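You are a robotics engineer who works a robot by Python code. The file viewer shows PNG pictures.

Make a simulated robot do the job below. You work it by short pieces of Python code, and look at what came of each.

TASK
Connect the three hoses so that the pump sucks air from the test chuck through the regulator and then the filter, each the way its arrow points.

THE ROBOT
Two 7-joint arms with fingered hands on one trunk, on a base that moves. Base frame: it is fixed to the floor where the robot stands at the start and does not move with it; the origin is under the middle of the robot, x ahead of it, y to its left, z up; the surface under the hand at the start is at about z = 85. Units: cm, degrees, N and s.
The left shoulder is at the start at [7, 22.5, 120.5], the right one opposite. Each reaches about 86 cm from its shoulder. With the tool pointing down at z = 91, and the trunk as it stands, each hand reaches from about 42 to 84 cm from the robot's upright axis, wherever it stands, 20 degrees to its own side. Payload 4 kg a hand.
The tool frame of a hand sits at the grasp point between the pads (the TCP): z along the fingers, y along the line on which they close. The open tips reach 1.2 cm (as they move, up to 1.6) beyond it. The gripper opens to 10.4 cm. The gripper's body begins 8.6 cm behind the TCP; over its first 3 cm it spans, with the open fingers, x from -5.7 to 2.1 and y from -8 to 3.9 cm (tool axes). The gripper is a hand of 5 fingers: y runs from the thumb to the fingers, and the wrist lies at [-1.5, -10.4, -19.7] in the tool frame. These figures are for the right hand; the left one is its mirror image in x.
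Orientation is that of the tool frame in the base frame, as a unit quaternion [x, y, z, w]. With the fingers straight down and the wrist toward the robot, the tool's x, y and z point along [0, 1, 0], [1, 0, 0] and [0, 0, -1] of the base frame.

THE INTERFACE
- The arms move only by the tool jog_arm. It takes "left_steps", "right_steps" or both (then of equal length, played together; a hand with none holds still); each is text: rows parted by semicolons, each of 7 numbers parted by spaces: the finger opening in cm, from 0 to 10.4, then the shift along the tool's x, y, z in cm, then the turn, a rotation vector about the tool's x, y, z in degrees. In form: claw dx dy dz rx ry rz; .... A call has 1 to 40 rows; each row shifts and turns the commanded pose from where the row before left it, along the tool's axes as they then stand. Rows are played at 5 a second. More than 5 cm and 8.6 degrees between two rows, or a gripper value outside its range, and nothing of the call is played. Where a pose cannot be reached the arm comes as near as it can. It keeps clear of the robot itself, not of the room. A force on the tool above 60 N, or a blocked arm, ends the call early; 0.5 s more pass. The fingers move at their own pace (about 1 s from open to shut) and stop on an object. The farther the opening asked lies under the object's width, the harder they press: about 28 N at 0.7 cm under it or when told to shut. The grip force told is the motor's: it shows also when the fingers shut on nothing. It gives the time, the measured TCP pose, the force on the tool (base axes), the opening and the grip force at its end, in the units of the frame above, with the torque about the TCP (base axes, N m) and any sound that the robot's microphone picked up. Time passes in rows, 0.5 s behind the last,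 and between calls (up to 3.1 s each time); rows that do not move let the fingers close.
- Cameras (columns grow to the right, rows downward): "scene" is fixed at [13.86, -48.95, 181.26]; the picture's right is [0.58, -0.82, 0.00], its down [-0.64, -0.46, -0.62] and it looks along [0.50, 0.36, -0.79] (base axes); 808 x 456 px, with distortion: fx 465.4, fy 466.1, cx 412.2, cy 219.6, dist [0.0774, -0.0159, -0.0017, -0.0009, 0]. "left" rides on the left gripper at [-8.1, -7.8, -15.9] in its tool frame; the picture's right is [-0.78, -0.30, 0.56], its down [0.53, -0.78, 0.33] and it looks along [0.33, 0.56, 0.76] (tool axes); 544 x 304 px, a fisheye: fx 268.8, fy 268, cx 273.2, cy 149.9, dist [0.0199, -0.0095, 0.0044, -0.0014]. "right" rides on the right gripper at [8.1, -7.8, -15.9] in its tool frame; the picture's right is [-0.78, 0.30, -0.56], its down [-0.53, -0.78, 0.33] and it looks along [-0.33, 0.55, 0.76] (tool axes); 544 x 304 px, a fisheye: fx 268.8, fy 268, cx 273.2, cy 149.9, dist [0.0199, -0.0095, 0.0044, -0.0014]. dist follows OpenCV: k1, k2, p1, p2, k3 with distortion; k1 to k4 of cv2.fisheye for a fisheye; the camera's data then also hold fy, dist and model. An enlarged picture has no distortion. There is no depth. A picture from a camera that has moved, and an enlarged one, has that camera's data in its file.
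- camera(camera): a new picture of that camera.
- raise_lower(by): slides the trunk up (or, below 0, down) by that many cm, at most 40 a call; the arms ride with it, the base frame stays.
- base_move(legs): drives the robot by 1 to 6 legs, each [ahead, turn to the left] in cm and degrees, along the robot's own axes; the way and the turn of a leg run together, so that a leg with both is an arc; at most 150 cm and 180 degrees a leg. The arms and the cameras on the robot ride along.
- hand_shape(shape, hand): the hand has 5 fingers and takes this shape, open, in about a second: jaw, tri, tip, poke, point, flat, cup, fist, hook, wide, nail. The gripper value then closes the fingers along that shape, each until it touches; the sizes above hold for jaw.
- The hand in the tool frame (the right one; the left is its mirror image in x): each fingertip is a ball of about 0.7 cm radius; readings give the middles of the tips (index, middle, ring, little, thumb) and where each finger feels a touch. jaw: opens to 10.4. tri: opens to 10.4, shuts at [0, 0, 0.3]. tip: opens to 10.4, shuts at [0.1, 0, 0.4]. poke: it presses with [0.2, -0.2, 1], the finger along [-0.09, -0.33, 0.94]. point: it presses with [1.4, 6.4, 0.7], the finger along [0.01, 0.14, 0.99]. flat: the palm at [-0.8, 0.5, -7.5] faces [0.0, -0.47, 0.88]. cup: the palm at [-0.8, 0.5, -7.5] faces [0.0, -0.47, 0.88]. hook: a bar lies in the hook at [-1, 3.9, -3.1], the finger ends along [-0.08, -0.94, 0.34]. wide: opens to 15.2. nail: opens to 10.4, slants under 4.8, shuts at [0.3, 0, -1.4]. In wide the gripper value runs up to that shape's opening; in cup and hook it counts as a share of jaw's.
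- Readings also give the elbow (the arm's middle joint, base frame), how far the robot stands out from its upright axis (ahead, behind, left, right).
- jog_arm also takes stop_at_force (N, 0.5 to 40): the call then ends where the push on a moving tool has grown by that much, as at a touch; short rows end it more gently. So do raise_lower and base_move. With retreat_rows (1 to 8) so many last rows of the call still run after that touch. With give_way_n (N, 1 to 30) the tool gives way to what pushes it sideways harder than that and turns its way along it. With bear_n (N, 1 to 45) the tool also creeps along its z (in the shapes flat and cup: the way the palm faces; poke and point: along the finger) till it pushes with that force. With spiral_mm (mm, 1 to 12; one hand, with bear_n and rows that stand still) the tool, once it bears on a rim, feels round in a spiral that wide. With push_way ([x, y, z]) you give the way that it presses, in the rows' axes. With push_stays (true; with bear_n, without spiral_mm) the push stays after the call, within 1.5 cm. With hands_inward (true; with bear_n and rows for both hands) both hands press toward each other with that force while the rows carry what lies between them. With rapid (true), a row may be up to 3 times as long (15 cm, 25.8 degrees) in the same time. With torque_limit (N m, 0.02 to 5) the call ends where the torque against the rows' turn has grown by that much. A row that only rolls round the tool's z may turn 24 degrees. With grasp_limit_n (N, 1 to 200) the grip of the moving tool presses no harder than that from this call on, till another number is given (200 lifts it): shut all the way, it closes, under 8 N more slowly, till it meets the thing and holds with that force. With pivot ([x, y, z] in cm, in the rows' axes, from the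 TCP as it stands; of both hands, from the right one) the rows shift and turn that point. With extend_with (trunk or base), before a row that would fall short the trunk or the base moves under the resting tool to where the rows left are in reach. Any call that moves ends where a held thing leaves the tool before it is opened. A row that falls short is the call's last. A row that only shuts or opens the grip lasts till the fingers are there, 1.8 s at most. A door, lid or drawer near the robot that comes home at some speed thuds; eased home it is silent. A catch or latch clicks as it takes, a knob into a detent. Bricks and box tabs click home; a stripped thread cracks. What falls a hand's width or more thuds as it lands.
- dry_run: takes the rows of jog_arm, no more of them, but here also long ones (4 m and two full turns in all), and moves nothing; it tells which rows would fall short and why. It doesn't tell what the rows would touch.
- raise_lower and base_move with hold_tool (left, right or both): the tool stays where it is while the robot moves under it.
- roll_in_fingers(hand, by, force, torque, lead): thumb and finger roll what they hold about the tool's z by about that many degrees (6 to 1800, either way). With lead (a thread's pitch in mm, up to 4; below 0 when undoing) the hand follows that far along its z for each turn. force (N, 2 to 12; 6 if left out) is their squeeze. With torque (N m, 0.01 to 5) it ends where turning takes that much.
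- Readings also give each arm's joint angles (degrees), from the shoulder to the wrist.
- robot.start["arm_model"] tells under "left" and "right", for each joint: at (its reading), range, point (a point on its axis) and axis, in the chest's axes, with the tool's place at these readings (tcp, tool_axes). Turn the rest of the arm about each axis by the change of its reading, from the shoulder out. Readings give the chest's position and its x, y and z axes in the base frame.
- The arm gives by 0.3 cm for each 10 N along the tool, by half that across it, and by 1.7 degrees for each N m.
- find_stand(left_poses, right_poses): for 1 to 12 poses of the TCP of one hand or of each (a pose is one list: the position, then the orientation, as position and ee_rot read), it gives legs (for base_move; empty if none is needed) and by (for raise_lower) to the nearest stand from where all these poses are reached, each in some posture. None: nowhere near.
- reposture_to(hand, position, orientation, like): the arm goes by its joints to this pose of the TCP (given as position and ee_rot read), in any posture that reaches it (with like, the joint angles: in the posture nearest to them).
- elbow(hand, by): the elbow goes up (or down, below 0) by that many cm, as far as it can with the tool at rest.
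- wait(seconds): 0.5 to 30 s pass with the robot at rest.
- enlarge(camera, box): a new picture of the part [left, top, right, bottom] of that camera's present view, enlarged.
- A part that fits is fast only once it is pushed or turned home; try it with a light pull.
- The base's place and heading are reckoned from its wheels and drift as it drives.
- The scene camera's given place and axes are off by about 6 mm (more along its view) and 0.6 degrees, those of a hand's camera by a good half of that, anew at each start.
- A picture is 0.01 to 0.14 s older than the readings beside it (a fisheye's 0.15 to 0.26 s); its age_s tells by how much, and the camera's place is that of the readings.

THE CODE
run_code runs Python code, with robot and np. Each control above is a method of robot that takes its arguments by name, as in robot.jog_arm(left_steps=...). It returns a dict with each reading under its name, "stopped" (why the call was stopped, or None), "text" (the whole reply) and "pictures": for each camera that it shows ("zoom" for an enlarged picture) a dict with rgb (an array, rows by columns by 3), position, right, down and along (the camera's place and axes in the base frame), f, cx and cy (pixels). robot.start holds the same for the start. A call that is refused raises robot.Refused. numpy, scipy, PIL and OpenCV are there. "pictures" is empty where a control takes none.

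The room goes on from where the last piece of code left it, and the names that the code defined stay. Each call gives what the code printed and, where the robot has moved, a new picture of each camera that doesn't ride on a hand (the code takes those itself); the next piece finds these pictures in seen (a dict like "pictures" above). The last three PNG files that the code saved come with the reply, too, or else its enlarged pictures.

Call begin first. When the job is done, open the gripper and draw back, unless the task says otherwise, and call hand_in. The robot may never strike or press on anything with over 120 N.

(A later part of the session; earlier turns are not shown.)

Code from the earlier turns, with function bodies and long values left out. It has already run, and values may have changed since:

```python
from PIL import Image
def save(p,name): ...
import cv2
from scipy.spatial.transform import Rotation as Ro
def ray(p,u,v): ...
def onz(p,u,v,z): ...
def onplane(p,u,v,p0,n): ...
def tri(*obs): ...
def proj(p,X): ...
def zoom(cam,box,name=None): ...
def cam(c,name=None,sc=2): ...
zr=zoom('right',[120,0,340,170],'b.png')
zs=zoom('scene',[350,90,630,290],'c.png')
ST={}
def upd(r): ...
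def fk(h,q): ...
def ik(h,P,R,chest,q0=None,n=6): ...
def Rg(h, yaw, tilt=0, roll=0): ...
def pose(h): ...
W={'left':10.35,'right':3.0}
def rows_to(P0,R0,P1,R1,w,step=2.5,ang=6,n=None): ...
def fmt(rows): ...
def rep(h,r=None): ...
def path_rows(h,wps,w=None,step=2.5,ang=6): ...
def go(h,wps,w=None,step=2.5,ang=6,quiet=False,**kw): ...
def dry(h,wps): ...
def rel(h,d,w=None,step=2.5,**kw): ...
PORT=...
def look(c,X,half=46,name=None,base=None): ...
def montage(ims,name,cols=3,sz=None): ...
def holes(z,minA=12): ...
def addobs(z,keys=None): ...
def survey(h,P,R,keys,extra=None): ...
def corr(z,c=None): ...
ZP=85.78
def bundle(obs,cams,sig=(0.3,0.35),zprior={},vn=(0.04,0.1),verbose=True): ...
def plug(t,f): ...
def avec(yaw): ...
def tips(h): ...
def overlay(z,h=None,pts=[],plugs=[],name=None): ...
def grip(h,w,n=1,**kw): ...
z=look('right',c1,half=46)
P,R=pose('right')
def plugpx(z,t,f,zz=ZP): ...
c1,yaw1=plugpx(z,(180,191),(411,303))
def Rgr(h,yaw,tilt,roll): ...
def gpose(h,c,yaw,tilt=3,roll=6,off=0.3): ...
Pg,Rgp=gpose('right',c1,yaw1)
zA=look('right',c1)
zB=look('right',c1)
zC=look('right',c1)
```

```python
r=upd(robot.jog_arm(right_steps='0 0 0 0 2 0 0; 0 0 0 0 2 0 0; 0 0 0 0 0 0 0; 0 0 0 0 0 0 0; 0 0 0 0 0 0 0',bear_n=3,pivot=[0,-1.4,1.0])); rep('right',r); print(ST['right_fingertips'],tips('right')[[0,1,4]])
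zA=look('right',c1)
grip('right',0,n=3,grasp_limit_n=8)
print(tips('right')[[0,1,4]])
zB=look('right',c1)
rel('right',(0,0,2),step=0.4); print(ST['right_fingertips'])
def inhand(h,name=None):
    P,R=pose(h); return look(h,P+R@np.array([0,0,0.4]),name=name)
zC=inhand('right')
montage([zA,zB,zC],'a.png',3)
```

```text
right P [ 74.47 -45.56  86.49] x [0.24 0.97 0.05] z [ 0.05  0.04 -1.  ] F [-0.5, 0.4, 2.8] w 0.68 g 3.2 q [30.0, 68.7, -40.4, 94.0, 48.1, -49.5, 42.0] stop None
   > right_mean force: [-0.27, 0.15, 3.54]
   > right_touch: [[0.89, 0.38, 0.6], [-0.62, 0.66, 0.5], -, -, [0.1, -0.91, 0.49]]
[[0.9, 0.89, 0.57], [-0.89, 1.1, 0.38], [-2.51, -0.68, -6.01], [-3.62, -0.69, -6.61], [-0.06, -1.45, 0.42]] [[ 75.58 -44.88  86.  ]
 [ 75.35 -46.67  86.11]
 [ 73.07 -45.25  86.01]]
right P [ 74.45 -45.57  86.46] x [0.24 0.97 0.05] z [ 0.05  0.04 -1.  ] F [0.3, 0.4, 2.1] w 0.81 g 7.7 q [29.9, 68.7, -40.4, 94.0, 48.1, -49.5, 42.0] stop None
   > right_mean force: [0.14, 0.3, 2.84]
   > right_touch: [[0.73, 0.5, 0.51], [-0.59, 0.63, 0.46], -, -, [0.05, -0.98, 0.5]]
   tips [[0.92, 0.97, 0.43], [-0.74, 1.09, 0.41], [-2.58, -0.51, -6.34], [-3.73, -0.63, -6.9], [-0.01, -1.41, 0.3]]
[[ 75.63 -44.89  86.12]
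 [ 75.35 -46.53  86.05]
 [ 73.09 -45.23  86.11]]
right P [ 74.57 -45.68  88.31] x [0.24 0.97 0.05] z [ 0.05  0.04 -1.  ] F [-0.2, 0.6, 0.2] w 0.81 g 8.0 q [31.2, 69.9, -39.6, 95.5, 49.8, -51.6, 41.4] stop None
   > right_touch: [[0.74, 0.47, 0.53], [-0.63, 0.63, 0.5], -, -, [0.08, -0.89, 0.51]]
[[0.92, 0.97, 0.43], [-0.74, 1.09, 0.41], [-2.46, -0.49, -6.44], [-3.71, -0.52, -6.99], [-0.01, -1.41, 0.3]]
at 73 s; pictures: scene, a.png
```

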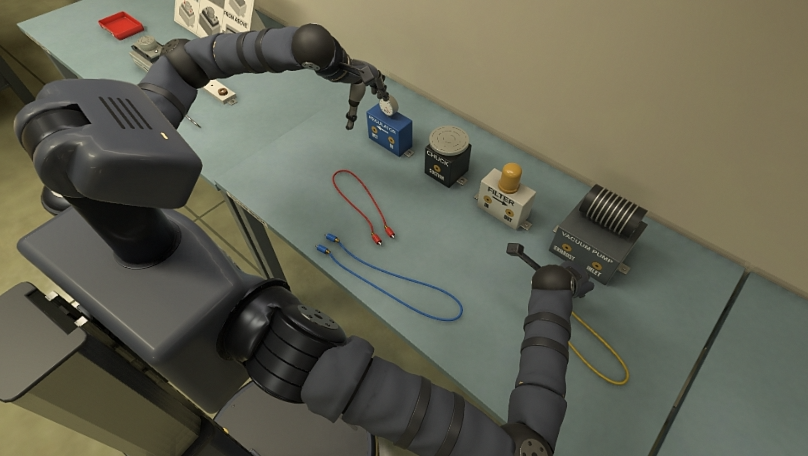

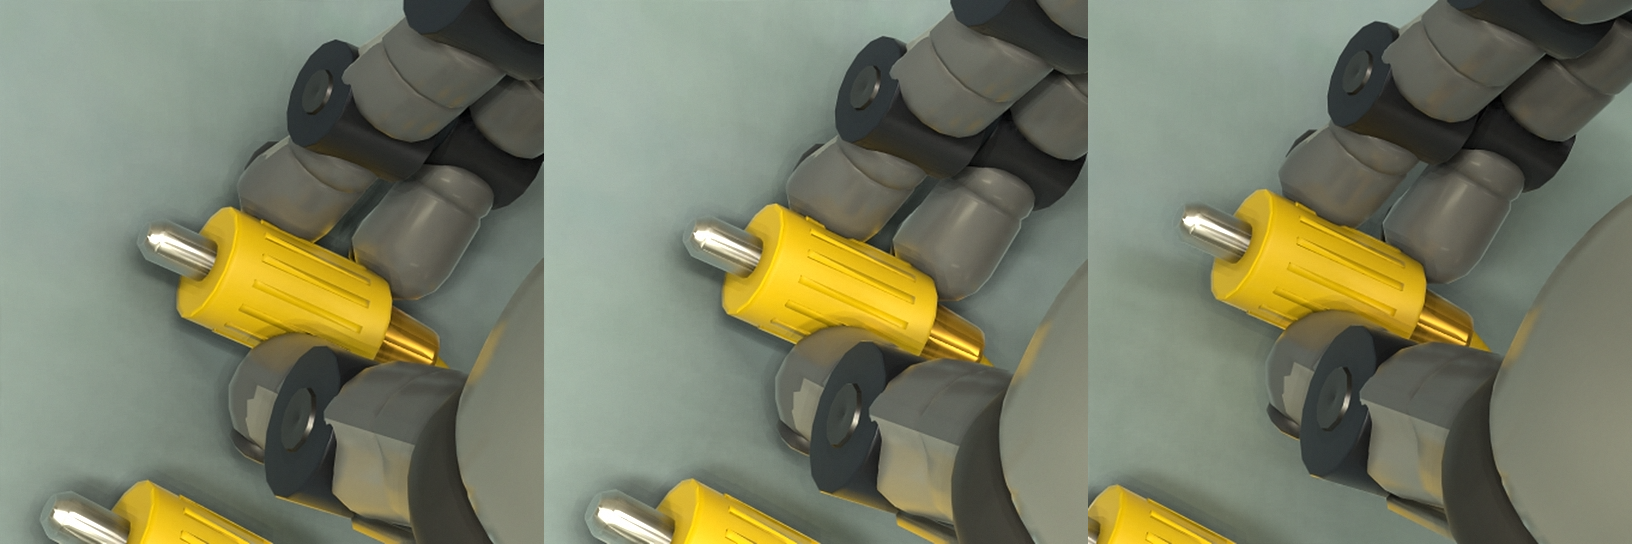

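```python
print('pump top',tri((zr,351,293),(zs,566,308)), 'motor',tri((zr,421,218),(zs,648,214)))
YAW={'pin':-5.65,'fout':-5.6,'fin':-5.6}
# plug in tool frame (first guess from the lift-off pose)
P,R=pose('right')
aT=R.T@avec(yaw1-2); cT=np.array([0.3,-0.17,0.6])
def ipose(h,key,gap,roll=0,d=(0,0)):
    # pin apex 'gap' cm before the face; d=(left,up) offsets
    a=avec(YAW[key]); R0=Rg(h,YAW[key],0,0)
    s=1 if h=='right' else -1
    Rc=Ro.align_vectors([[s,0,0]],[aT])[0].as_matrix()
    R=Ro.from_rotvec(a*np.radians(roll)).as_matrix()@R0@Rc
    c=PORT[key]-a*(gap+2.25)+d[0]*np.cross([0,0,1.],a)+np.array([0,0,d[1]])
    return c-R@cT,R
Pi,Ri=ipose('right','pin',4)
print(aT,Pi)
wp=[(P+[0,0,2.5],None),(Pi+[-1.5,0,0.5],Ri),(Pi,None)]
dry('right',wp+[ipose('right','pin',-1)])
go('right',wp,step=1.2,ang=4,grasp_limit_n=10)
print(ST['right_fingertips'])
zH=inhand('right','a.png')
zS=look('scene',PORT['pin']-3*avec(-5),half=67,name='b.png')
cam('right','c.png');
```

```text
pump top (array([ 85.72, -39.39,  95.69]), array([0.87, 0.87])) motor (array([ 98.01, -41.67, 100.56]), array([0.54, 0.54]))
[1.   0.03 0.05] [ 78.32 -49.97  90.54]
every row is in reach
right fingertips at the last pose, as now bent (base frame): [[84.1, -51.3, 90.2], [82.4, -51.4, 90.1], [80.4, -49.7, 96.9], [79.2, -49.6, 97.3], [83.3, -48.9, 90.2]]
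right P [ 78.1  -49.91  90.51] x [ 1.   -0.06  0.05] z [ 0.05 -0.   -1.  ] F [0.1, -0.1, 0.4] w 0.74 g 7.2 q [51.1, 42.8, -38.9, 70.4, 18.6, -104.2, 98.3] stop None
   > right_touch: [[0.79, 0.49, 0.65], [-0.48, 0.73, 0.48], -, -, [0.16, -0.73, 0.48]]
[[0.92, 0.9, 0.49], [-0.9, 1.12, 0.34], [-2.48, -0.45, -6.64], [-3.67, -0.51, -7.1], [-0.01, -1.41, 0.3]]
at 78 s; pictures: scene, a.png, b.png, c.png
```

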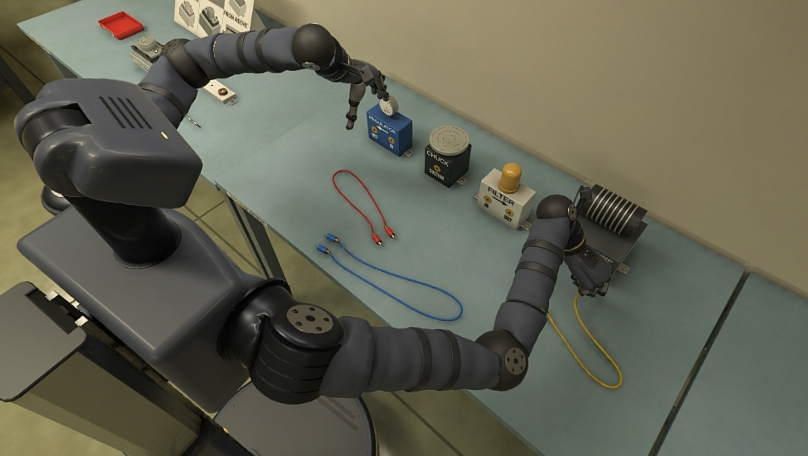

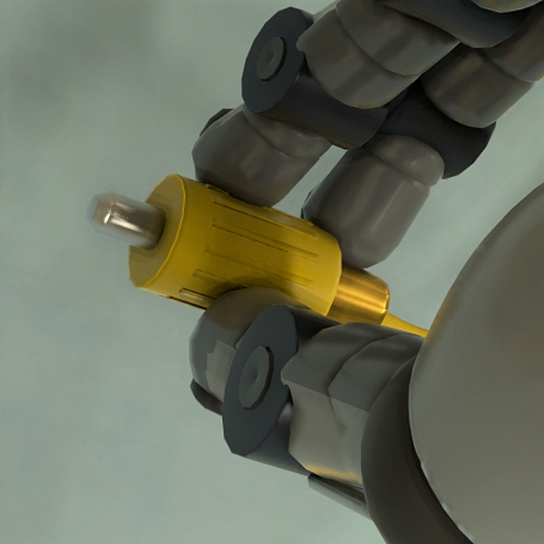

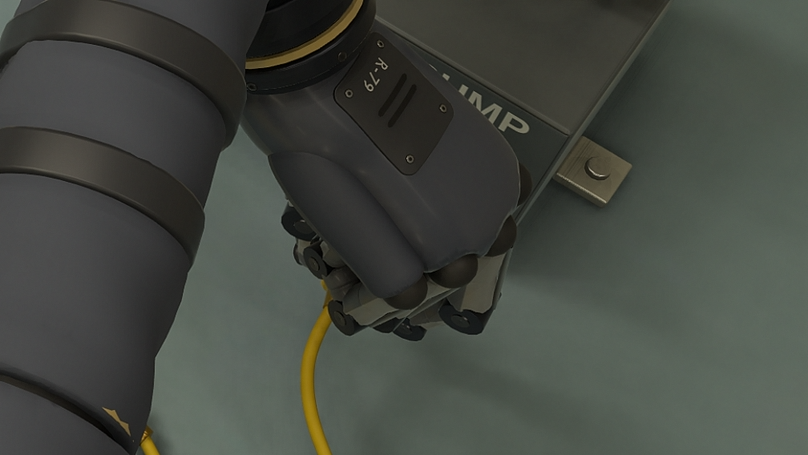

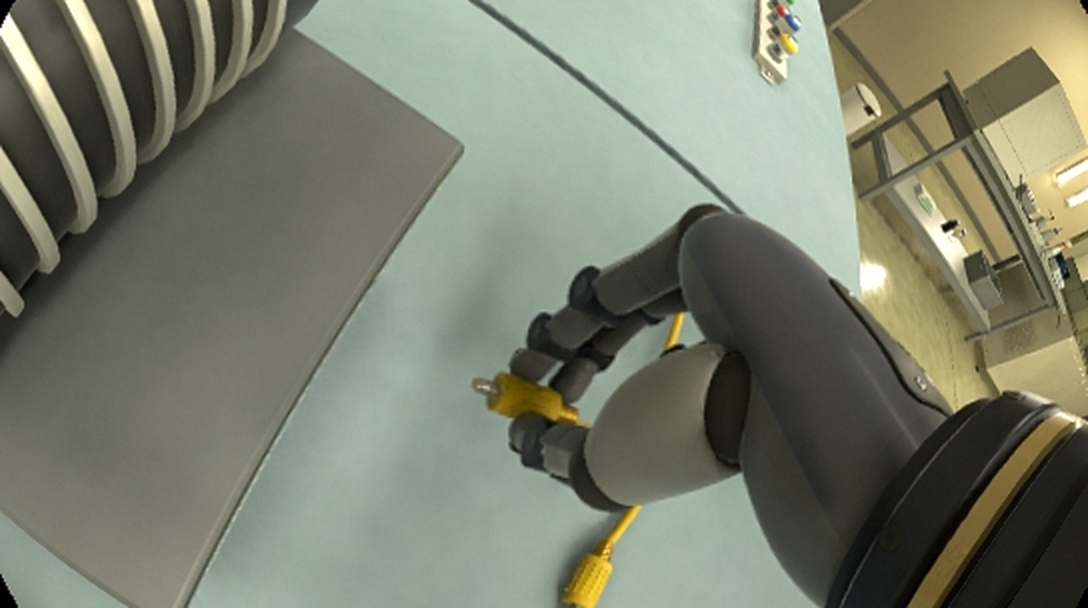

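```python
CAMT={'left':(np.array([-8.1,-7.8,-15.9]),np.array([[-0.7763,-0.2961,0.5564],[0.5351,-0.7763,0.3333],[0.3333,0.5564,0.7611]]).T),
      'right':(np.array([8.1,-7.8,-15.9]),np.array([[-0.7763,0.2961,-0.5564],[-0.5351,-0.7763,0.3333],[-0.3333,0.5564,0.7611]]).T)}
def viewpose(h,Cp,T,ru=(12,12),up=(0,0,1)):
    t,B=CAMT[h]; d=np.array(T,float)-np.array(Cp,float); d/=np.linalg.norm(d)
    dc=np.array([np.tan(np.radians(ru[0])),-np.tan(np.radians(ru[1])),1]); dt=B@dc/np.linalg.norm(dc)
    idx=np.array([-1.,0,0]) if h=='left' else np.array([1.,0,0])
    R=Ro.align_vectors([d,up],[dt,idx],weights=[1000,1])[0].as_matrix()
    return np.array(Cp)-R@t,R
def handbox(h,P,R):
    s=1 if h=='right' else -1
    c=np.array([[s*x,y,z] for x in(-5.8,2.4) for y in(-6.8,7.4) for z in(-12.9,1.1)])@R.T+P
    return c.min(0),c.max(0),'wrist',P+R@np.array([-1.5*s,-10.4,-19.7])
Pv,Rv=viewpose('left',(68,-6,104),(83,-50,90))
print(Pv,Rv.T,handbox('left',Pv,Rv))
print(ST['right_elbow'],handbox('right',*pose('right')))
print(ik('left',Pv,Rv,np.array(ST['chest position']),q0=ST['left_joint angles'],n=3))
Pl,Rl=pose('left')
dry('left',[((68,-10,112),Rv),(Pv,Rv)])
```

```text
[ 69.01 -21.33  92.03] [[-0.08  0.23 -0.97]
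 [ 0.93 -0.33 -0.15]
 [-0.35 -0.92 -0.18]] (array([ 61.84, -25.32,  85.08]), array([80.66, -5.95, 97.76]), 'wrist', array([66.19,  0.5 , 95.77]))
[45.83, -43.88, 106.2] (array([ 71.21, -57.44,  89.09]), array([ 80.93, -42.75, 103.52]), 'wrist', array([ 76.13, -39.37, 110.1 ]))
[(np.float64(0.0), array([  45.,   10.,  -70.,   77.,  -86.,   19., -140.]), 32, array([49., 26., 98.])), (np.float64(0.0), array([  45.,   10.,  -70.,   77.,  -86.,   19., -140.]), 32, array([49., 26., 98.])), (np.float64(0.0), array([  67.,   12., -103.,   77.,   56.,    8.,  104.]), 35, array([ 55.,  27., 108.]))]
every row is in reach
left fingertips at the last pose, as now bent (base frame): [[74.4, -23.8, 91.7], [74.3, -23.5, 90.1], [74.4, -22.8, 88.5], [74.7, -20.6, 87.4], [63.5, -19.7, 92.9]]
at 78 s; pictures: scene
```

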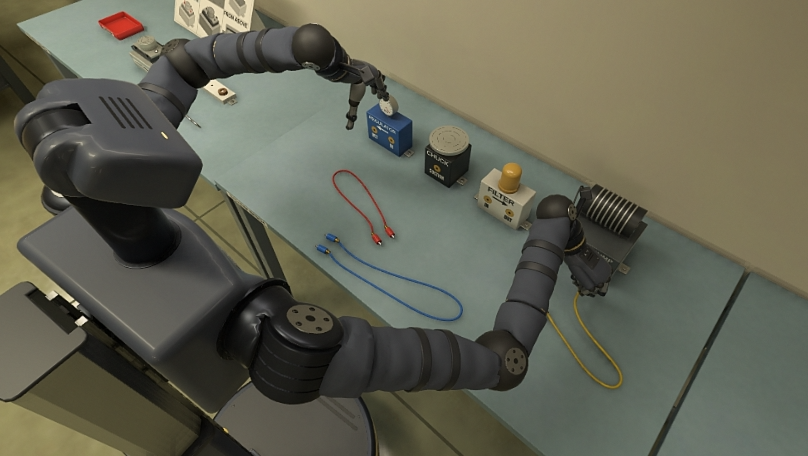

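```python
Pv,Rv=viewpose('left',(69,-9,106),(83,-50,90),ru=(0,13))
print(Pv,handbox('left',Pv,Rv))
upd(robot.hand_shape(shape='tri',hand='left')); W['left']=3.0
dry('left',[((68,-12,112),Rv),(Pv,Rv)])
go('left',[((68,-12,112),Rv),(Pv,Rv)],step=2.5,ang=7,stop_at_force=10)
upd(robot.wait(seconds=0.5)); rep('right')
p=cam('left','a.png')
zL=look('left',PORT['pin']-2.5*avec(-5),base=p,name='b.png')
zH=inhand('right','c.png')
```

```text
[ 67.91 -25.4   95.55] (array([ 61.14, -30.14,  88.91]), array([ 80.66, -10.15,  99.95]), 'wrist', array([68.07, -3.13, 97.17]))
every row is in reach
left fingertips at the last pose, as now bent (base frame): [[72.9, -28.6, 95.7], [72.9, -28.5, 94.0], [69.6, -20.4, 93.7], [69.6, -19.8, 92.7], [62.7, -22.9, 96.2]]
left P [ 67.98 -25.62  95.58] x [-0.05  0.14 -0.99] z [-0.48 -0.87 -0.1 ] F [0.8, 0.3, -0.9] w 2.99 g 0.0 q [40.0, -1.6, -53.9, 68.7, -82.5, 34.3, -156.2] stop None
right P [ 78.06 -49.92  90.52] x [ 1.   -0.06  0.06] z [ 0.06 -0.   -1.  ] F [0.1, 0.1, 0.3] w 0.76 g 6.7 q [51.0, 42.9, -38.9, 70.6, 18.6, -104.2, 98.4] stop None
at 96 s; pictures: scene, a.png, b.png, c.png
```

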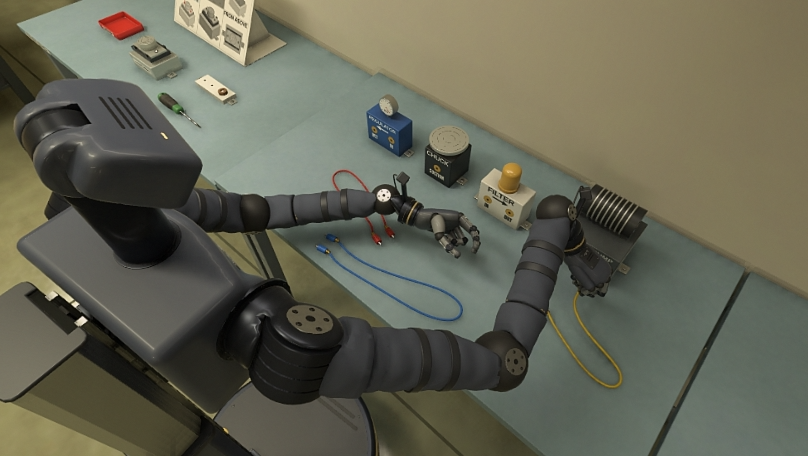

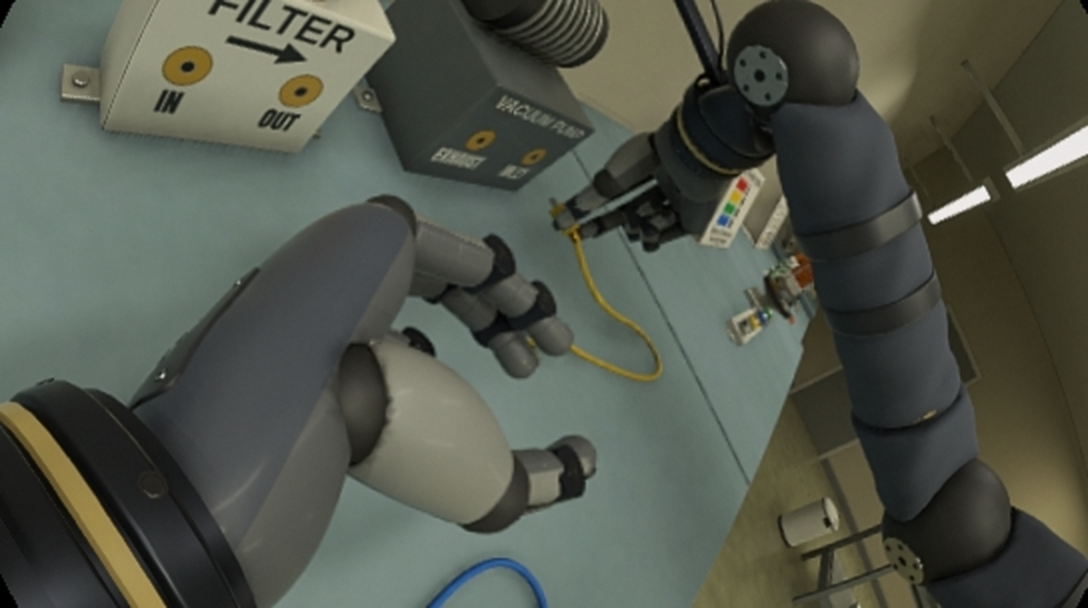

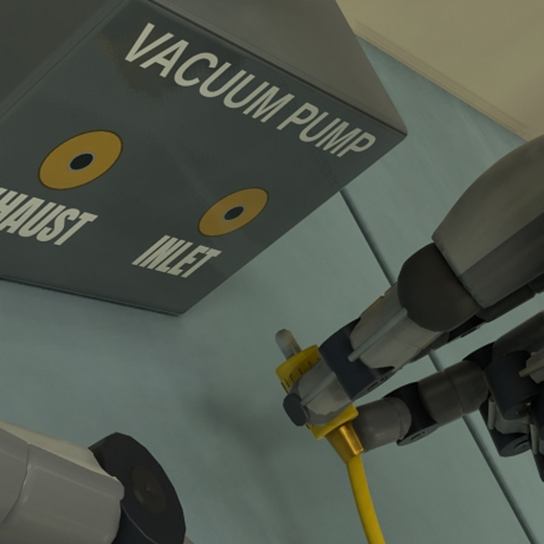

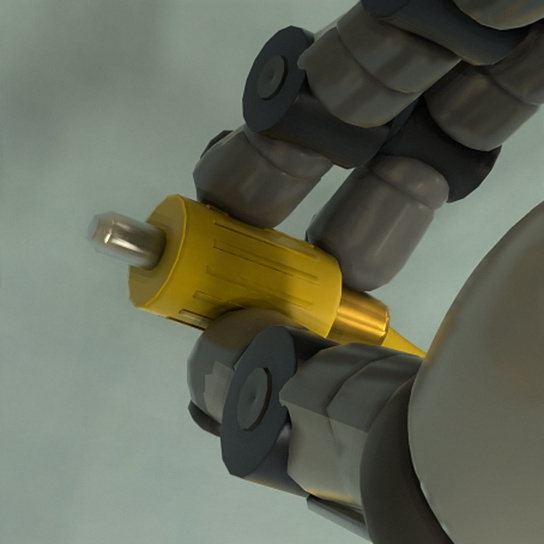

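```python
print(holes(zL))
def anchored(z,key,px=None):
    zc=corr(z); pr=proj(zc,PORT[key])[0]
    if px is None:
        hs=holes(z); px=min([h_[0] for h_ in hs],key=lambda c:np.linalg.norm(c-pr))
    px=np.array(px,float)
    print('anchor shift cm',(px-pr)*np.dot(PORT[key]-zc['position'],zc['along'])/z['f'])
    zc['cx']+=px[0]-pr[0]; zc['cy']+=px[1]-pr[1]; return zc
def portframe(key):
    a=avec(YAW[key]); return np.stack([a,np.cross([0,0,1.],a),[0,0,1.]],1)
def measure(h,key,views):
    global aT,cT
    T,e1=tri(*[(z,*t) for z,t,f in views]); F,e2=tri(*[(z,*f) for z,t,f in views])
    B=portframe(key); a=(T-F)/np.linalg.norm(T-F); ap=B.T@a
    print('tip apex rel port (in,left,up)',B.T@(T+0.25*a-PORT[key]),'res',e1,e2,'len',np.linalg.norm(T-F).round(2),'yaw err',np.degrees(np.arctan2(ap[1],ap[0])).round(1),'pitch',np.degrees(np.arcsin(ap[2])).round(1))
    P,R=pose(h); aT=R.T@a; cT=R.T@(T-2.0*a-P); print('in tool c',cT,'a',aT)
zLa=anchored(zL,'pin')
print(proj(zLa,PORT['pexh']))
measure('right','pin',[(zLa,(283,337),(353,454)),(corr(zH),(108,232),(382,326))])
P,R=pose('right')
montage([overlay(zH,'right',plugs=[(P+R@cT,R@aT)]),overlay(dict(zL,cx=zLa['cx'],cy=zLa['cy']),'right',plugs=[(P+R@cT,R@aT)])],'a.png',2)
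```

```text
[(array([233.19, 212.84]), (13.951130867004395, 27.666322708129883), (32.33311462402344, 75.12921905517578)), (array([ 81.01, 161.22]), (17.492942810058594, 31.39568519592285), (45.90156555175781, 87.96768188476562))]
anchor shift cm [-0.03 -0.14]
[[ 82.06 163.18]]
tip apex rel port (in,left,up) [-4.24  0.7  -0.17] res [0.02 0.02] [0.09 0.09] len 4.1 yaw err 12.4 pitch 1.1
in tool c [ 0.37 -0.35  0.79] a [ 0.98 -0.17  0.04]
at 96 s; pictures: a.png
```

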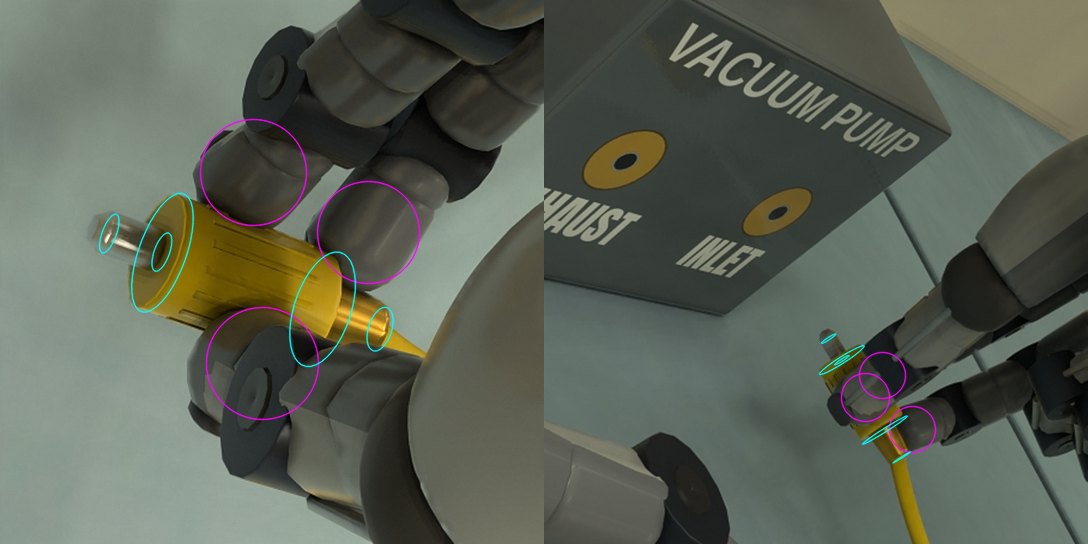

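```python
def ipose(h,key,gap,roll=0,d=(0,0)):
    a=avec(YAW[key]); R0=Rg(h,YAW[key],0,0)
    s=1 if h=='right' else -1
    Rc=Ro.align_vectors([[s,0,0]],[aT])[0].as_matrix()
    R=Ro.from_rotvec(a*np.radians(roll)).as_matrix()@R0@Rc
    c=PORT[key]-a*(gap+2.25)+d[0]*np.cross([0,0,1.],a)+np.array([0,0,d[1]])
    return c-R@cT,R
dry('right',[ipose('right','pin',3),ipose('right','pin',-1)])
go('right',[ipose('right','pin',3)],step=0.6,ang=3)
go('right',[ipose('right','pin',1)],step=0.5,ang=3,stop_at_force=3)
def both(h,key,obs='left'):
    global zL,zH,zLa
    upd(robot.wait(seconds=0.5))
    zL=look(obs,PORT[key]-2*avec(YAW[key]),half=46 if obs!='scene' else 67); zH=inhand(h)
    P,R=pose(h); c=P+R@cT; a=R@aT
    print('pred L',proj(corr(zL),[c+2*a,c-2.17*a]).round(),'pred H',proj(corr(zH),[c+2*a,c-2.17*a]).round())
    save(zL,'a.png'); save(zH,'b.png')
both('right','pin')
```

```text
every row is in reach
right fingertips at the last pose, as now bent (base frame): [[84.0, -51.6, 90.2], [82.2, -51.2, 90.3], [80.8, -49.4, 97.2], [79.7, -49.0, 97.7], [83.7, -49.2, 90.4]]
right P [ 79.28 -50.03  90.63] x [ 0.96 -0.28  0.03] z [ 0.03 -0.01 -1.  ] F [-0.3, -1.1, 1.0] w 0.76 g 7.1 q [57.4, 36.1, -38.9, 56.7, 15.1, -108.1, 104.0] stop None
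   > right_touch: [[0.78, 0.4, 0.63], [-0.63, 0.65, 0.56], -, -, [0.08, -0.89, 0.54]]
right P [ 81.24 -50.4   90.84] x [ 0.96 -0.27  0.04] z [ 0.04 -0.01 -1.  ] F [-0.7, -0.1, -0.6] w 0.85 g 6.7 q [61.0, 33.3, -39.8, 49.0, 13.6, -104.0, 102.2] stop None
   > right_touch: [[0.73, 0.34, 0.48], [-0.66, 0.63, 0.46], -, -, [0.08, -0.9, 0.47]]
pred L [[267. 259.]
 [327. 375.]] pred H [[108. 232.]
 [385. 329.]]
at 99 s; pictures: scene, a.png, b.png
```

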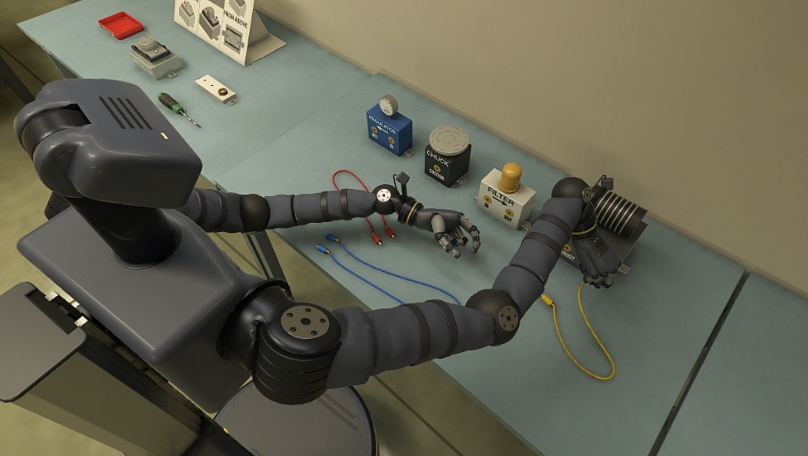

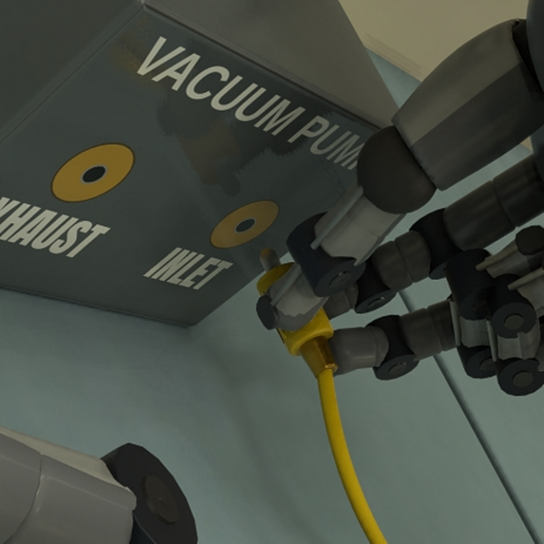

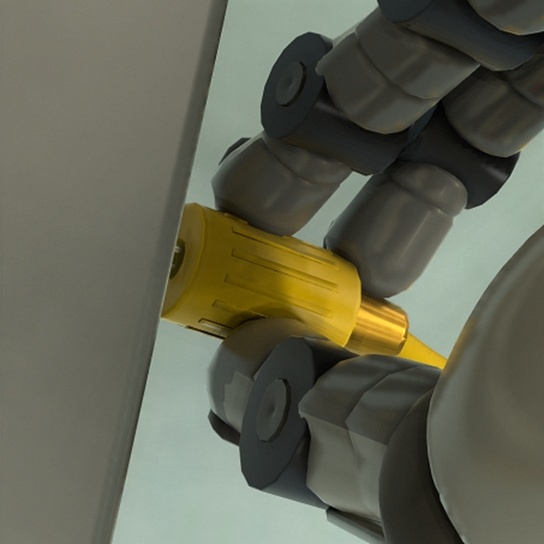

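```python
for z in (zA,zB,zC,zH):
    P,R=z['tcp']; print(z['f'],z['cx'],z['cy'],R.T@(z['position']-P),R.T@z['along'],z['age_s'])
ims=[]
for i in range(3):
    z=zoom('right',[220,150,312,242]); ims.append(z); print(z['f'],z['cx'],z['cy'],z['position'],z['along'])
    upd(robot.wait(seconds=0.5))
montage(ims,'a.png',3); rep('right'); print(ST['right_fingertips'])
```

```text
1503.2 344.8 4.8 [  7.94  -7.89 -15.85] [-0.33  0.56  0.76] 0.247
1503.2 344.8 4.8 [  7.95  -7.93 -15.83] [-0.33  0.56  0.76] 0.228
1503.2 290.9 -11.7 [  8.26  -8.05 -15.72] [-0.33  0.56  0.76] 0.247
1505.2 315.0 -6.7 [  7.91  -7.9  -15.72] [-0.34  0.56  0.76] 0.23
1505.2 315.0 -0.9 [ 90.24 -44.82 106.95] [-0.44 -0.45 -0.78]
1505.2 315.0 -0.9 [ 90.24 -44.82 106.94] [-0.44 -0.45 -0.78]
1505.2 315.0 -0.9 [ 90.24 -44.82 106.95] [-0.44 -0.45 -0.78]
right P [ 81.23 -50.42  90.84] x [ 0.96 -0.27  0.05] z [ 0.05 -0.01 -1.  ] F [0.5, -0.9, -0.4] w 0.85 g 7.0 q [61.0, 33.3, -39.8, 49.1, 13.6, -104.0, 102.3] stop None
[[0.95, 0.94, 0.43], [-0.98, 1.03, 0.42], [-2.48, -0.45, -6.64], [-3.67, -0.51, -7.1], [-0.01, -1.41, 0.3]]
at 101 s; pictures: scene, a.png
```

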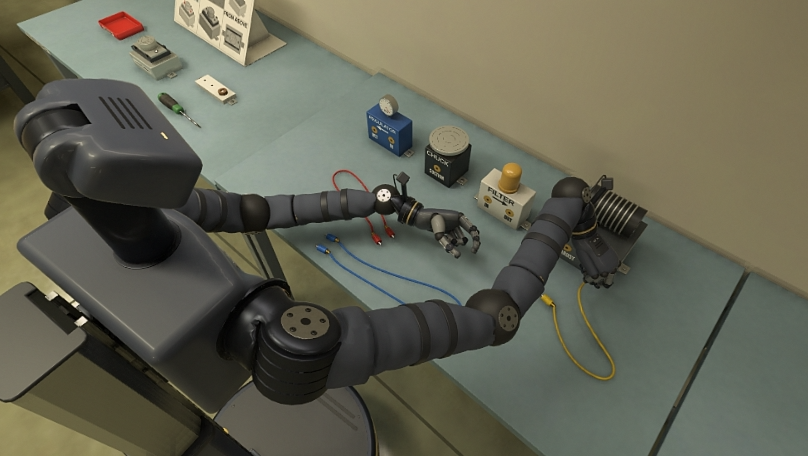

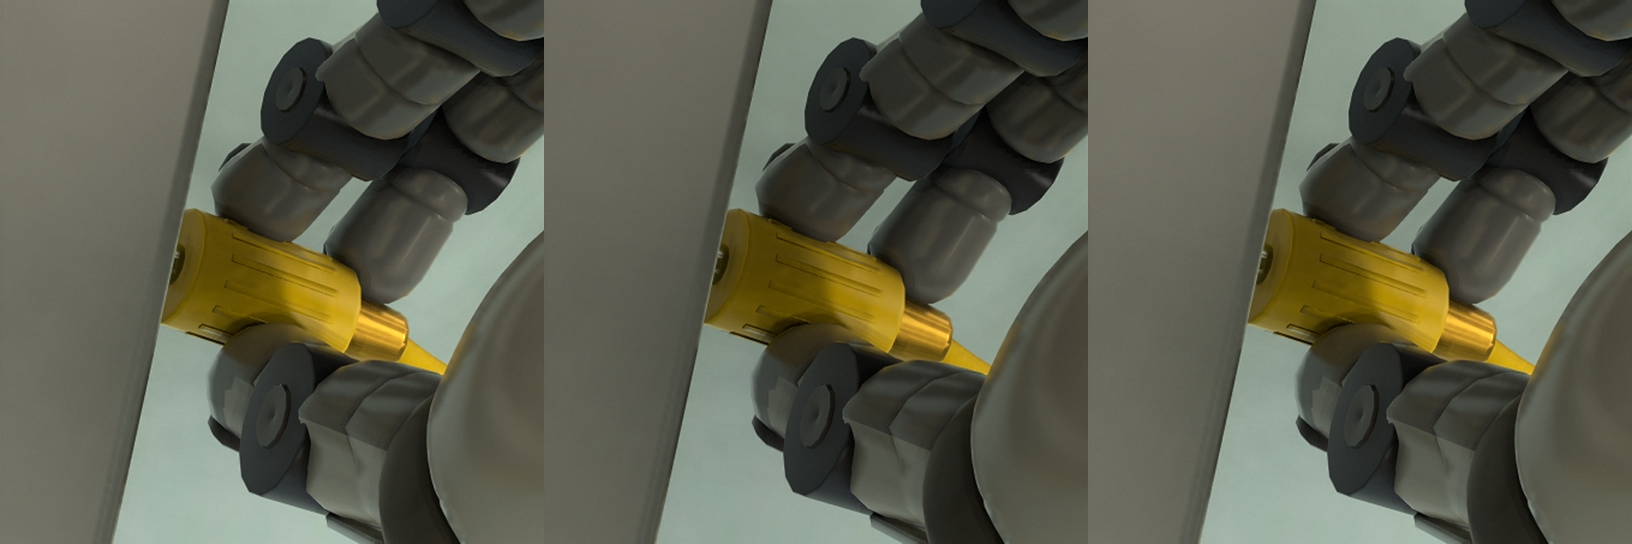

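```python
def axisview(z,key,px=None,name='a.png',sc=4,half=70,gaps=(0,0.25,0.75,1.25,2.25,3.25,4.42,5.42)):
    za=anchored(z,key,px); B=portframe(key)
    c=proj(za,PORT[key]-1.6*B[:,0])[0]; x0,y0=np.round(c-half).astype(int); x0=max(x0,0); y0=max(y0,0)
    im=cv2.resize(z['rgb'][y0:y0+2*half,x0:x0+2*half],None,fx=sc,fy=sc,interpolation=cv2.INTER_CUBIC)
    im=np.clip(im.astype(float)*(120/im.mean()),0,255).astype(np.uint8)
    tp=lambda X:tuple(np.round((proj(za,X)[0]-[x0,y0]+0.5)*sc).astype(int))
    for g in gaps: cv2.circle(im,tp(PORT[key]-g*B[:,0]),2,(255,0,0),-1)
    O=PORT[key]-1.25*B[:,0]
    cv2.line(im,tp(O),tp(O+0.5*B[:,1]),(0,255,0),1); cv2.line(im,tp(O),tp(O+0.5*B[:,2]),(0,128,255),1)
    if name: Image.fromarray(im).save(name)
    print('crop origin',x0,y0,'scale',sc)
    return za,im
za,im=axisview(zL,'pin',px=(245,225),half=100)
```

```text
anchor shift cm [-0.04 -0.14]
crop origin 168 168 scale 4
at 101 s; pictures: a.png
```

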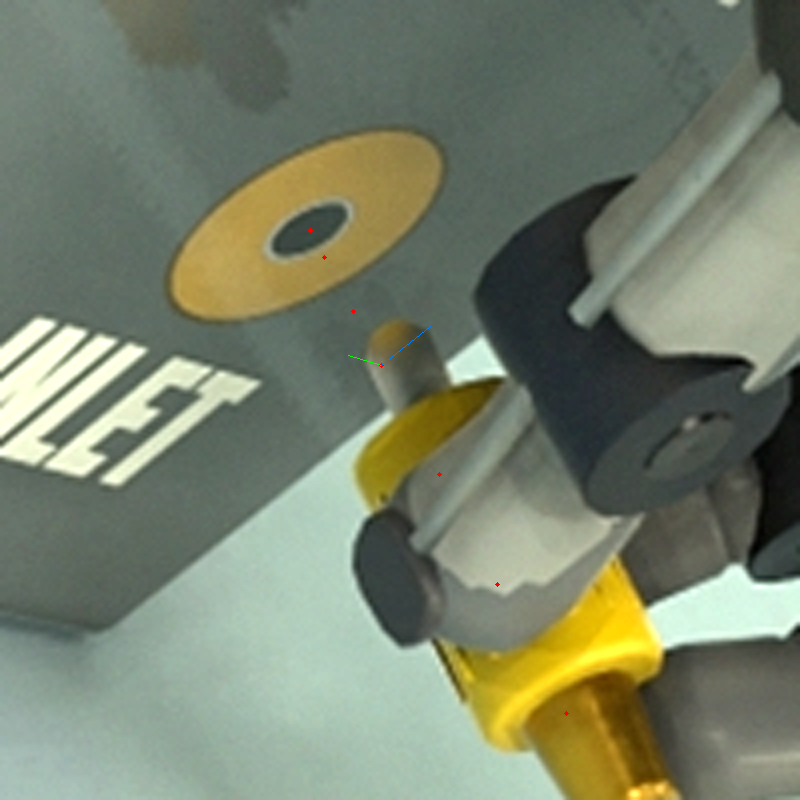

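```python
def prel(h,key,d,step=0.15,**kw):
    return rel(h,portframe(key)@np.array(d,float),step=step,**kw)
def depth(h,key):
    P,R=pose(h); v=portframe(key).T@(P+R@(cT+2.25*aT)-PORT[key]); print('   apex rel port',v,'F',portframe(key).T@ST[h+'_contact_force'],'tips',np.array(ST[h+'_fingertips'])[[0,1,4]].tolist()); return v
prel('right','pin',(0.6,0,-0.15)); depth('right','pin')
zL=look('left',PORT['pin']-2*avec(-5)); za,im1=axisview(zL,'pin',px=(245,225),half=100,name=None)
prel('right','pin',(1.0,0,0),step=0.1,stop_at_force=3); depth('right','pin')
zL=look('left',PORT['pin']-2*avec(-5)); za,im2=axisview(zL,'pin',px=(245,225),half=100,name=None)
montage([im1,im2],'a.png',2)
zH=inhand('right','b.png')
```

```text
right P [ 81.95 -50.42  90.61] x [ 0.96 -0.27  0.05] z [ 0.05 -0.01 -1.  ] F [-0.5, -0.3, -0.6] w 0.85 g 6.8 q [62.2, 32.0, -40.1, 45.9, 13.1, -102.5, 101.8] stop None
   > right_touch: [[0.75, 0.4, 0.46], [-0.63, 0.56, 0.55], -, -, [0.05, -0.86, 0.41]]
   apex rel port [-0.2   0.01 -0.1 ] F [-0.47 -0.35 -0.6 ] tips [[0.95, 0.94, 0.43], [-0.98, 1.03, 0.42], [-0.01, -1.41, 0.3]]
anchor shift cm [ 0.14 -0.13]
crop origin 168 168 scale 4
right P [ 82.59 -50.66  90.49] x [ 0.96 -0.27  0.04] z [ 0.04 -0.01 -1.  ] F [-2.2, -0.9, 0.1] w 0.83 g 8.8 q [63.9, 30.6, -40.5, 41.8, 12.4, -100.6, 101.2] stop stopped in row 9 (right hand): the force on the tool changed by as much as was asked; the commanded pose now lies on the row's line, as far along as the tool got
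   > right_touch: [[0.68, 0.39, 0.42], [-0.54, 0.69, 0.48], -, -, [-0.02, -0.92, 0.49]]
   > stopped in row 9 (right hand): the force on the tool changed by as much as was asked; the commanded pose now lies on the row's line, as far along as the tool got
   apex rel port [ 0.46 -0.17 -0.23] F [-2.1  -1.11  0.1 ] tips [[0.89, 0.85, 0.43], [-0.72, 1.11, 0.4], [-0.12, -1.37, 0.28]]
anchor shift cm [-0.   -0.13]
crop origin 168 168 scale 4
at 105 s; pictures: scene, a.png, b.png
```

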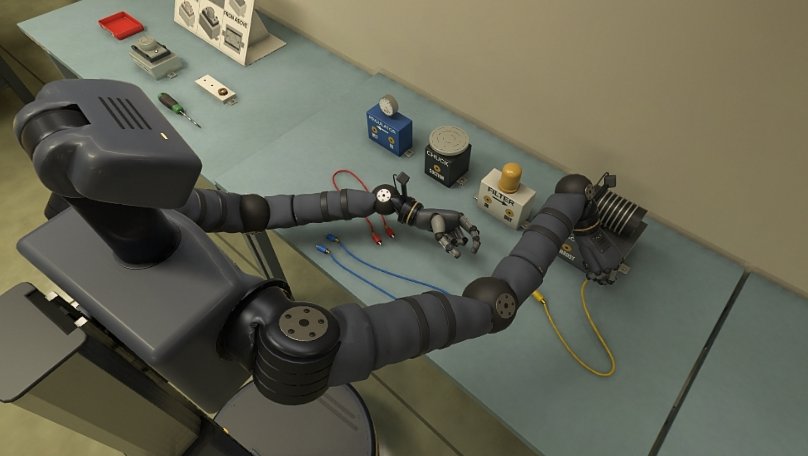

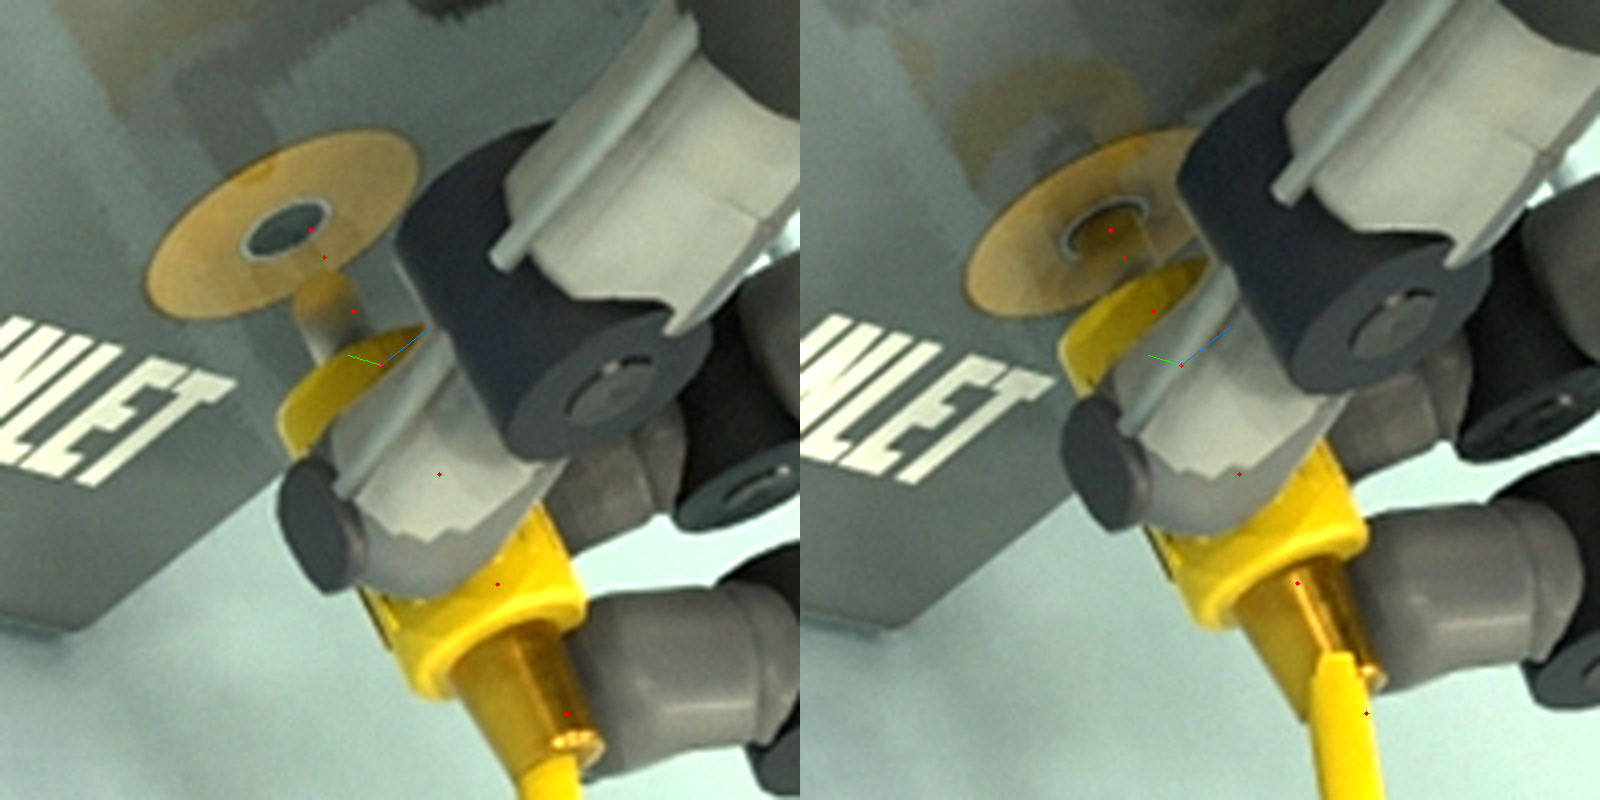

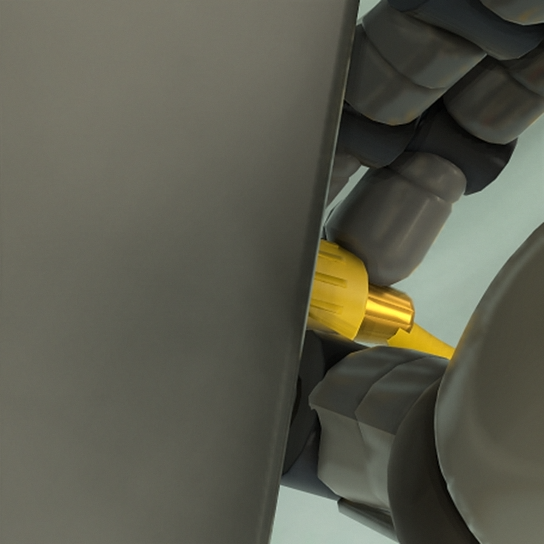

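```python
BOXL=None
def side(key,obs='left',px=None,half=100):
    global zL
    p=cam(obs); zL=look(obs,PORT[key]-2*avec(YAW[key]),base=p,half=46 if obs!='scene' else 67)
    zc=corr(zL); B=portframe(key)
    c=proj(zc,PORT[key]-1.6*B[:,0])[0]; x0,y0=np.maximum(np.round(c-half).astype(int),0)
    im=cv2.resize(zL['rgb'][y0:y0+2*half,x0:x0+2*half],None,fx=400/half,fy=400/half,interpolation=cv2.INTER_CUBIC)
    return np.clip(im.astype(float)*(120/im.mean()),0,255).astype(np.uint8)
r=prel('right','pin',(0.8,0,0),step=0.1,stop_at_force=5); depth('right','pin')
im1=side('pin'); zH=inhand('right')
montage([im1,zH],'a.png',2)
```

```text
right P [ 82.73 -50.47  90.56] x [ 0.96 -0.27  0.04] z [ 0.04 -0.01 -1.  ] F [-3.7, -1.2, 0.5] w 0.69 g 11.0 q [64.9, 29.7, -40.7, 39.7, 12.1, -100.0, 100.8] stop stopped in row 7 (right hand): the force on the tool changed by as much as was asked; the commanded pose now lies on the row's line, as far along as the tool got
   > right_touch: [[0.72, 0.47, 0.5], [-0.65, 0.68, 0.45], -, -, [-0.05, -0.91, 0.49]]
   > stopped in row 7 (right hand): the force on the tool changed by as much as was asked; the commanded pose now lies on the row's line, as far along as the tool got
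   apex rel port [ 0.57  0.03 -0.17] F [-3.56 -1.56  0.5 ] tips [[0.8, 0.78, 0.37], [-0.87, 1.12, 0.4], [-0.12, -1.37, 0.28]]
at 107 s; pictures: scene, a.png
```

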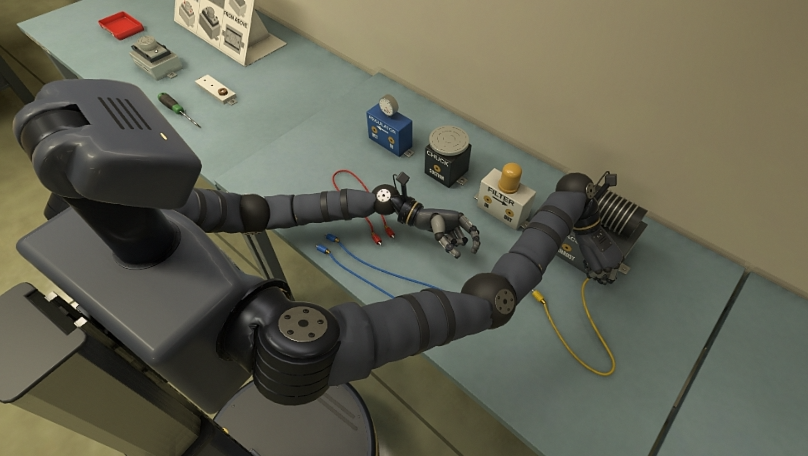

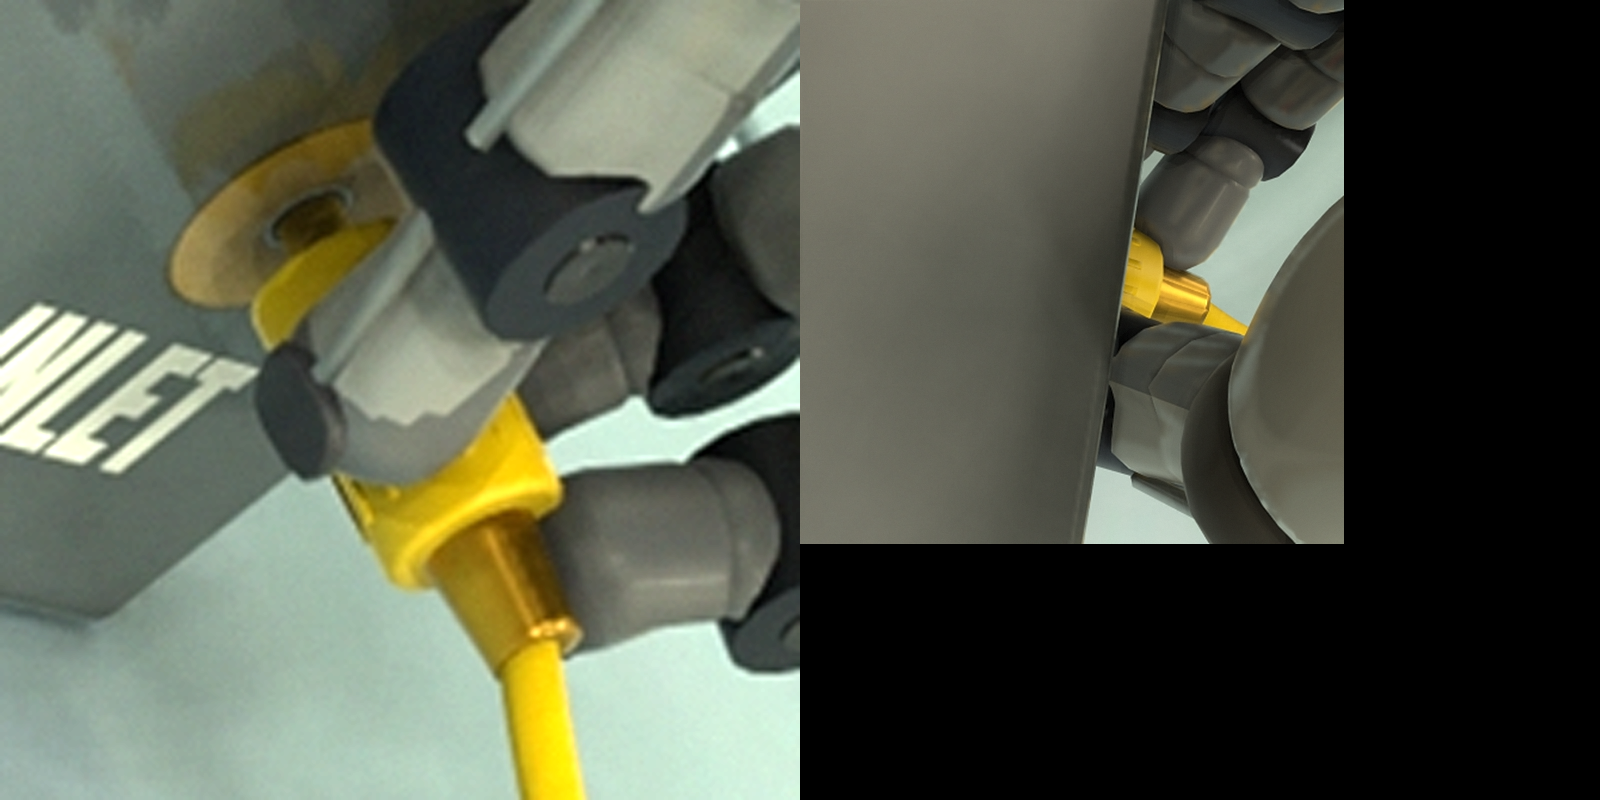

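```python
def push(h,key,N,n=6,**kw):
    P,R=pose(h); way=R.T@avec(YAW[key])
    r=upd(robot.jog_arm(**{h+'_steps':'; '.join([f'{W[h]} 0 0 0 0 0 0']*n)},bear_n=N,push_way=[float(x) for x in way],**kw)); rep(h,r); depth(h,key); return r
r=push('right','pin',9,n=8,grasp_limit_n=15)
print(r['text'][-600:])
im1=side('pin'); zH=inhand('right')
montage([im1,zH],'a.png',2)
```

```text
right P [ 82.8  -50.6   90.78] x [ 0.96 -0.27  0.04] z [ 0.04 -0.01 -1.  ] F [-8.4, -0.7, -0.2] w 0.64 g 14.9 q [65.3, 29.4, -40.8, 38.8, 12.0, -99.6, 100.2] stop None
   > right_mean force: [-7.4, -1.31, 0.19]
   > right_touch: [[0.83, 0.36, 0.5], [-0.6, 0.75, 0.43], -, -, [0.06, -0.86, 0.48]]
   apex rel port [ 0.65 -0.08  0.05] F [-8.29 -1.52 -0.2 ] tips [[0.91, 0.85, 0.43], [-0.75, 0.98, 0.42], [-0.1, -1.29, 0.29]]
[[0.91, 0.85, 0.43], [-0.75, 0.98, 0.42], [-2.48, -0.45, -6.64], [-3.67, -0.51, -7.1], [-0.1, -1.29, 0.29]]
right_touch: [[0.83, 0.36, 0.5], [-0.6, 0.75, 0.43], -, -, [0.06, -0.86, 0.48]]
right_joint angles: [65.3, 29.4, -40.8, 38.8, 12.0, -99.6, 100.2]
right_elbow: [52.59, -37.47, 109.67]
right joints allow a turn about the tool's z of: [10.0, -150.0]
trunk travel left (down, up): [-70.2, 23.8]
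robot x, y, heading: [18.28, -0.16, -0.1]
stands out: [69.5, 27.0, 30.8, 55.4]
chest position: [18.12, -0.12, 120.6]
chest axes: [[1.0, -0.0004, 0.0012], [0.0004, 1.0, 0.0004], [-0.0012, -0.0004, 1.0]]
at 108 s; pictures: scene, a.png
```

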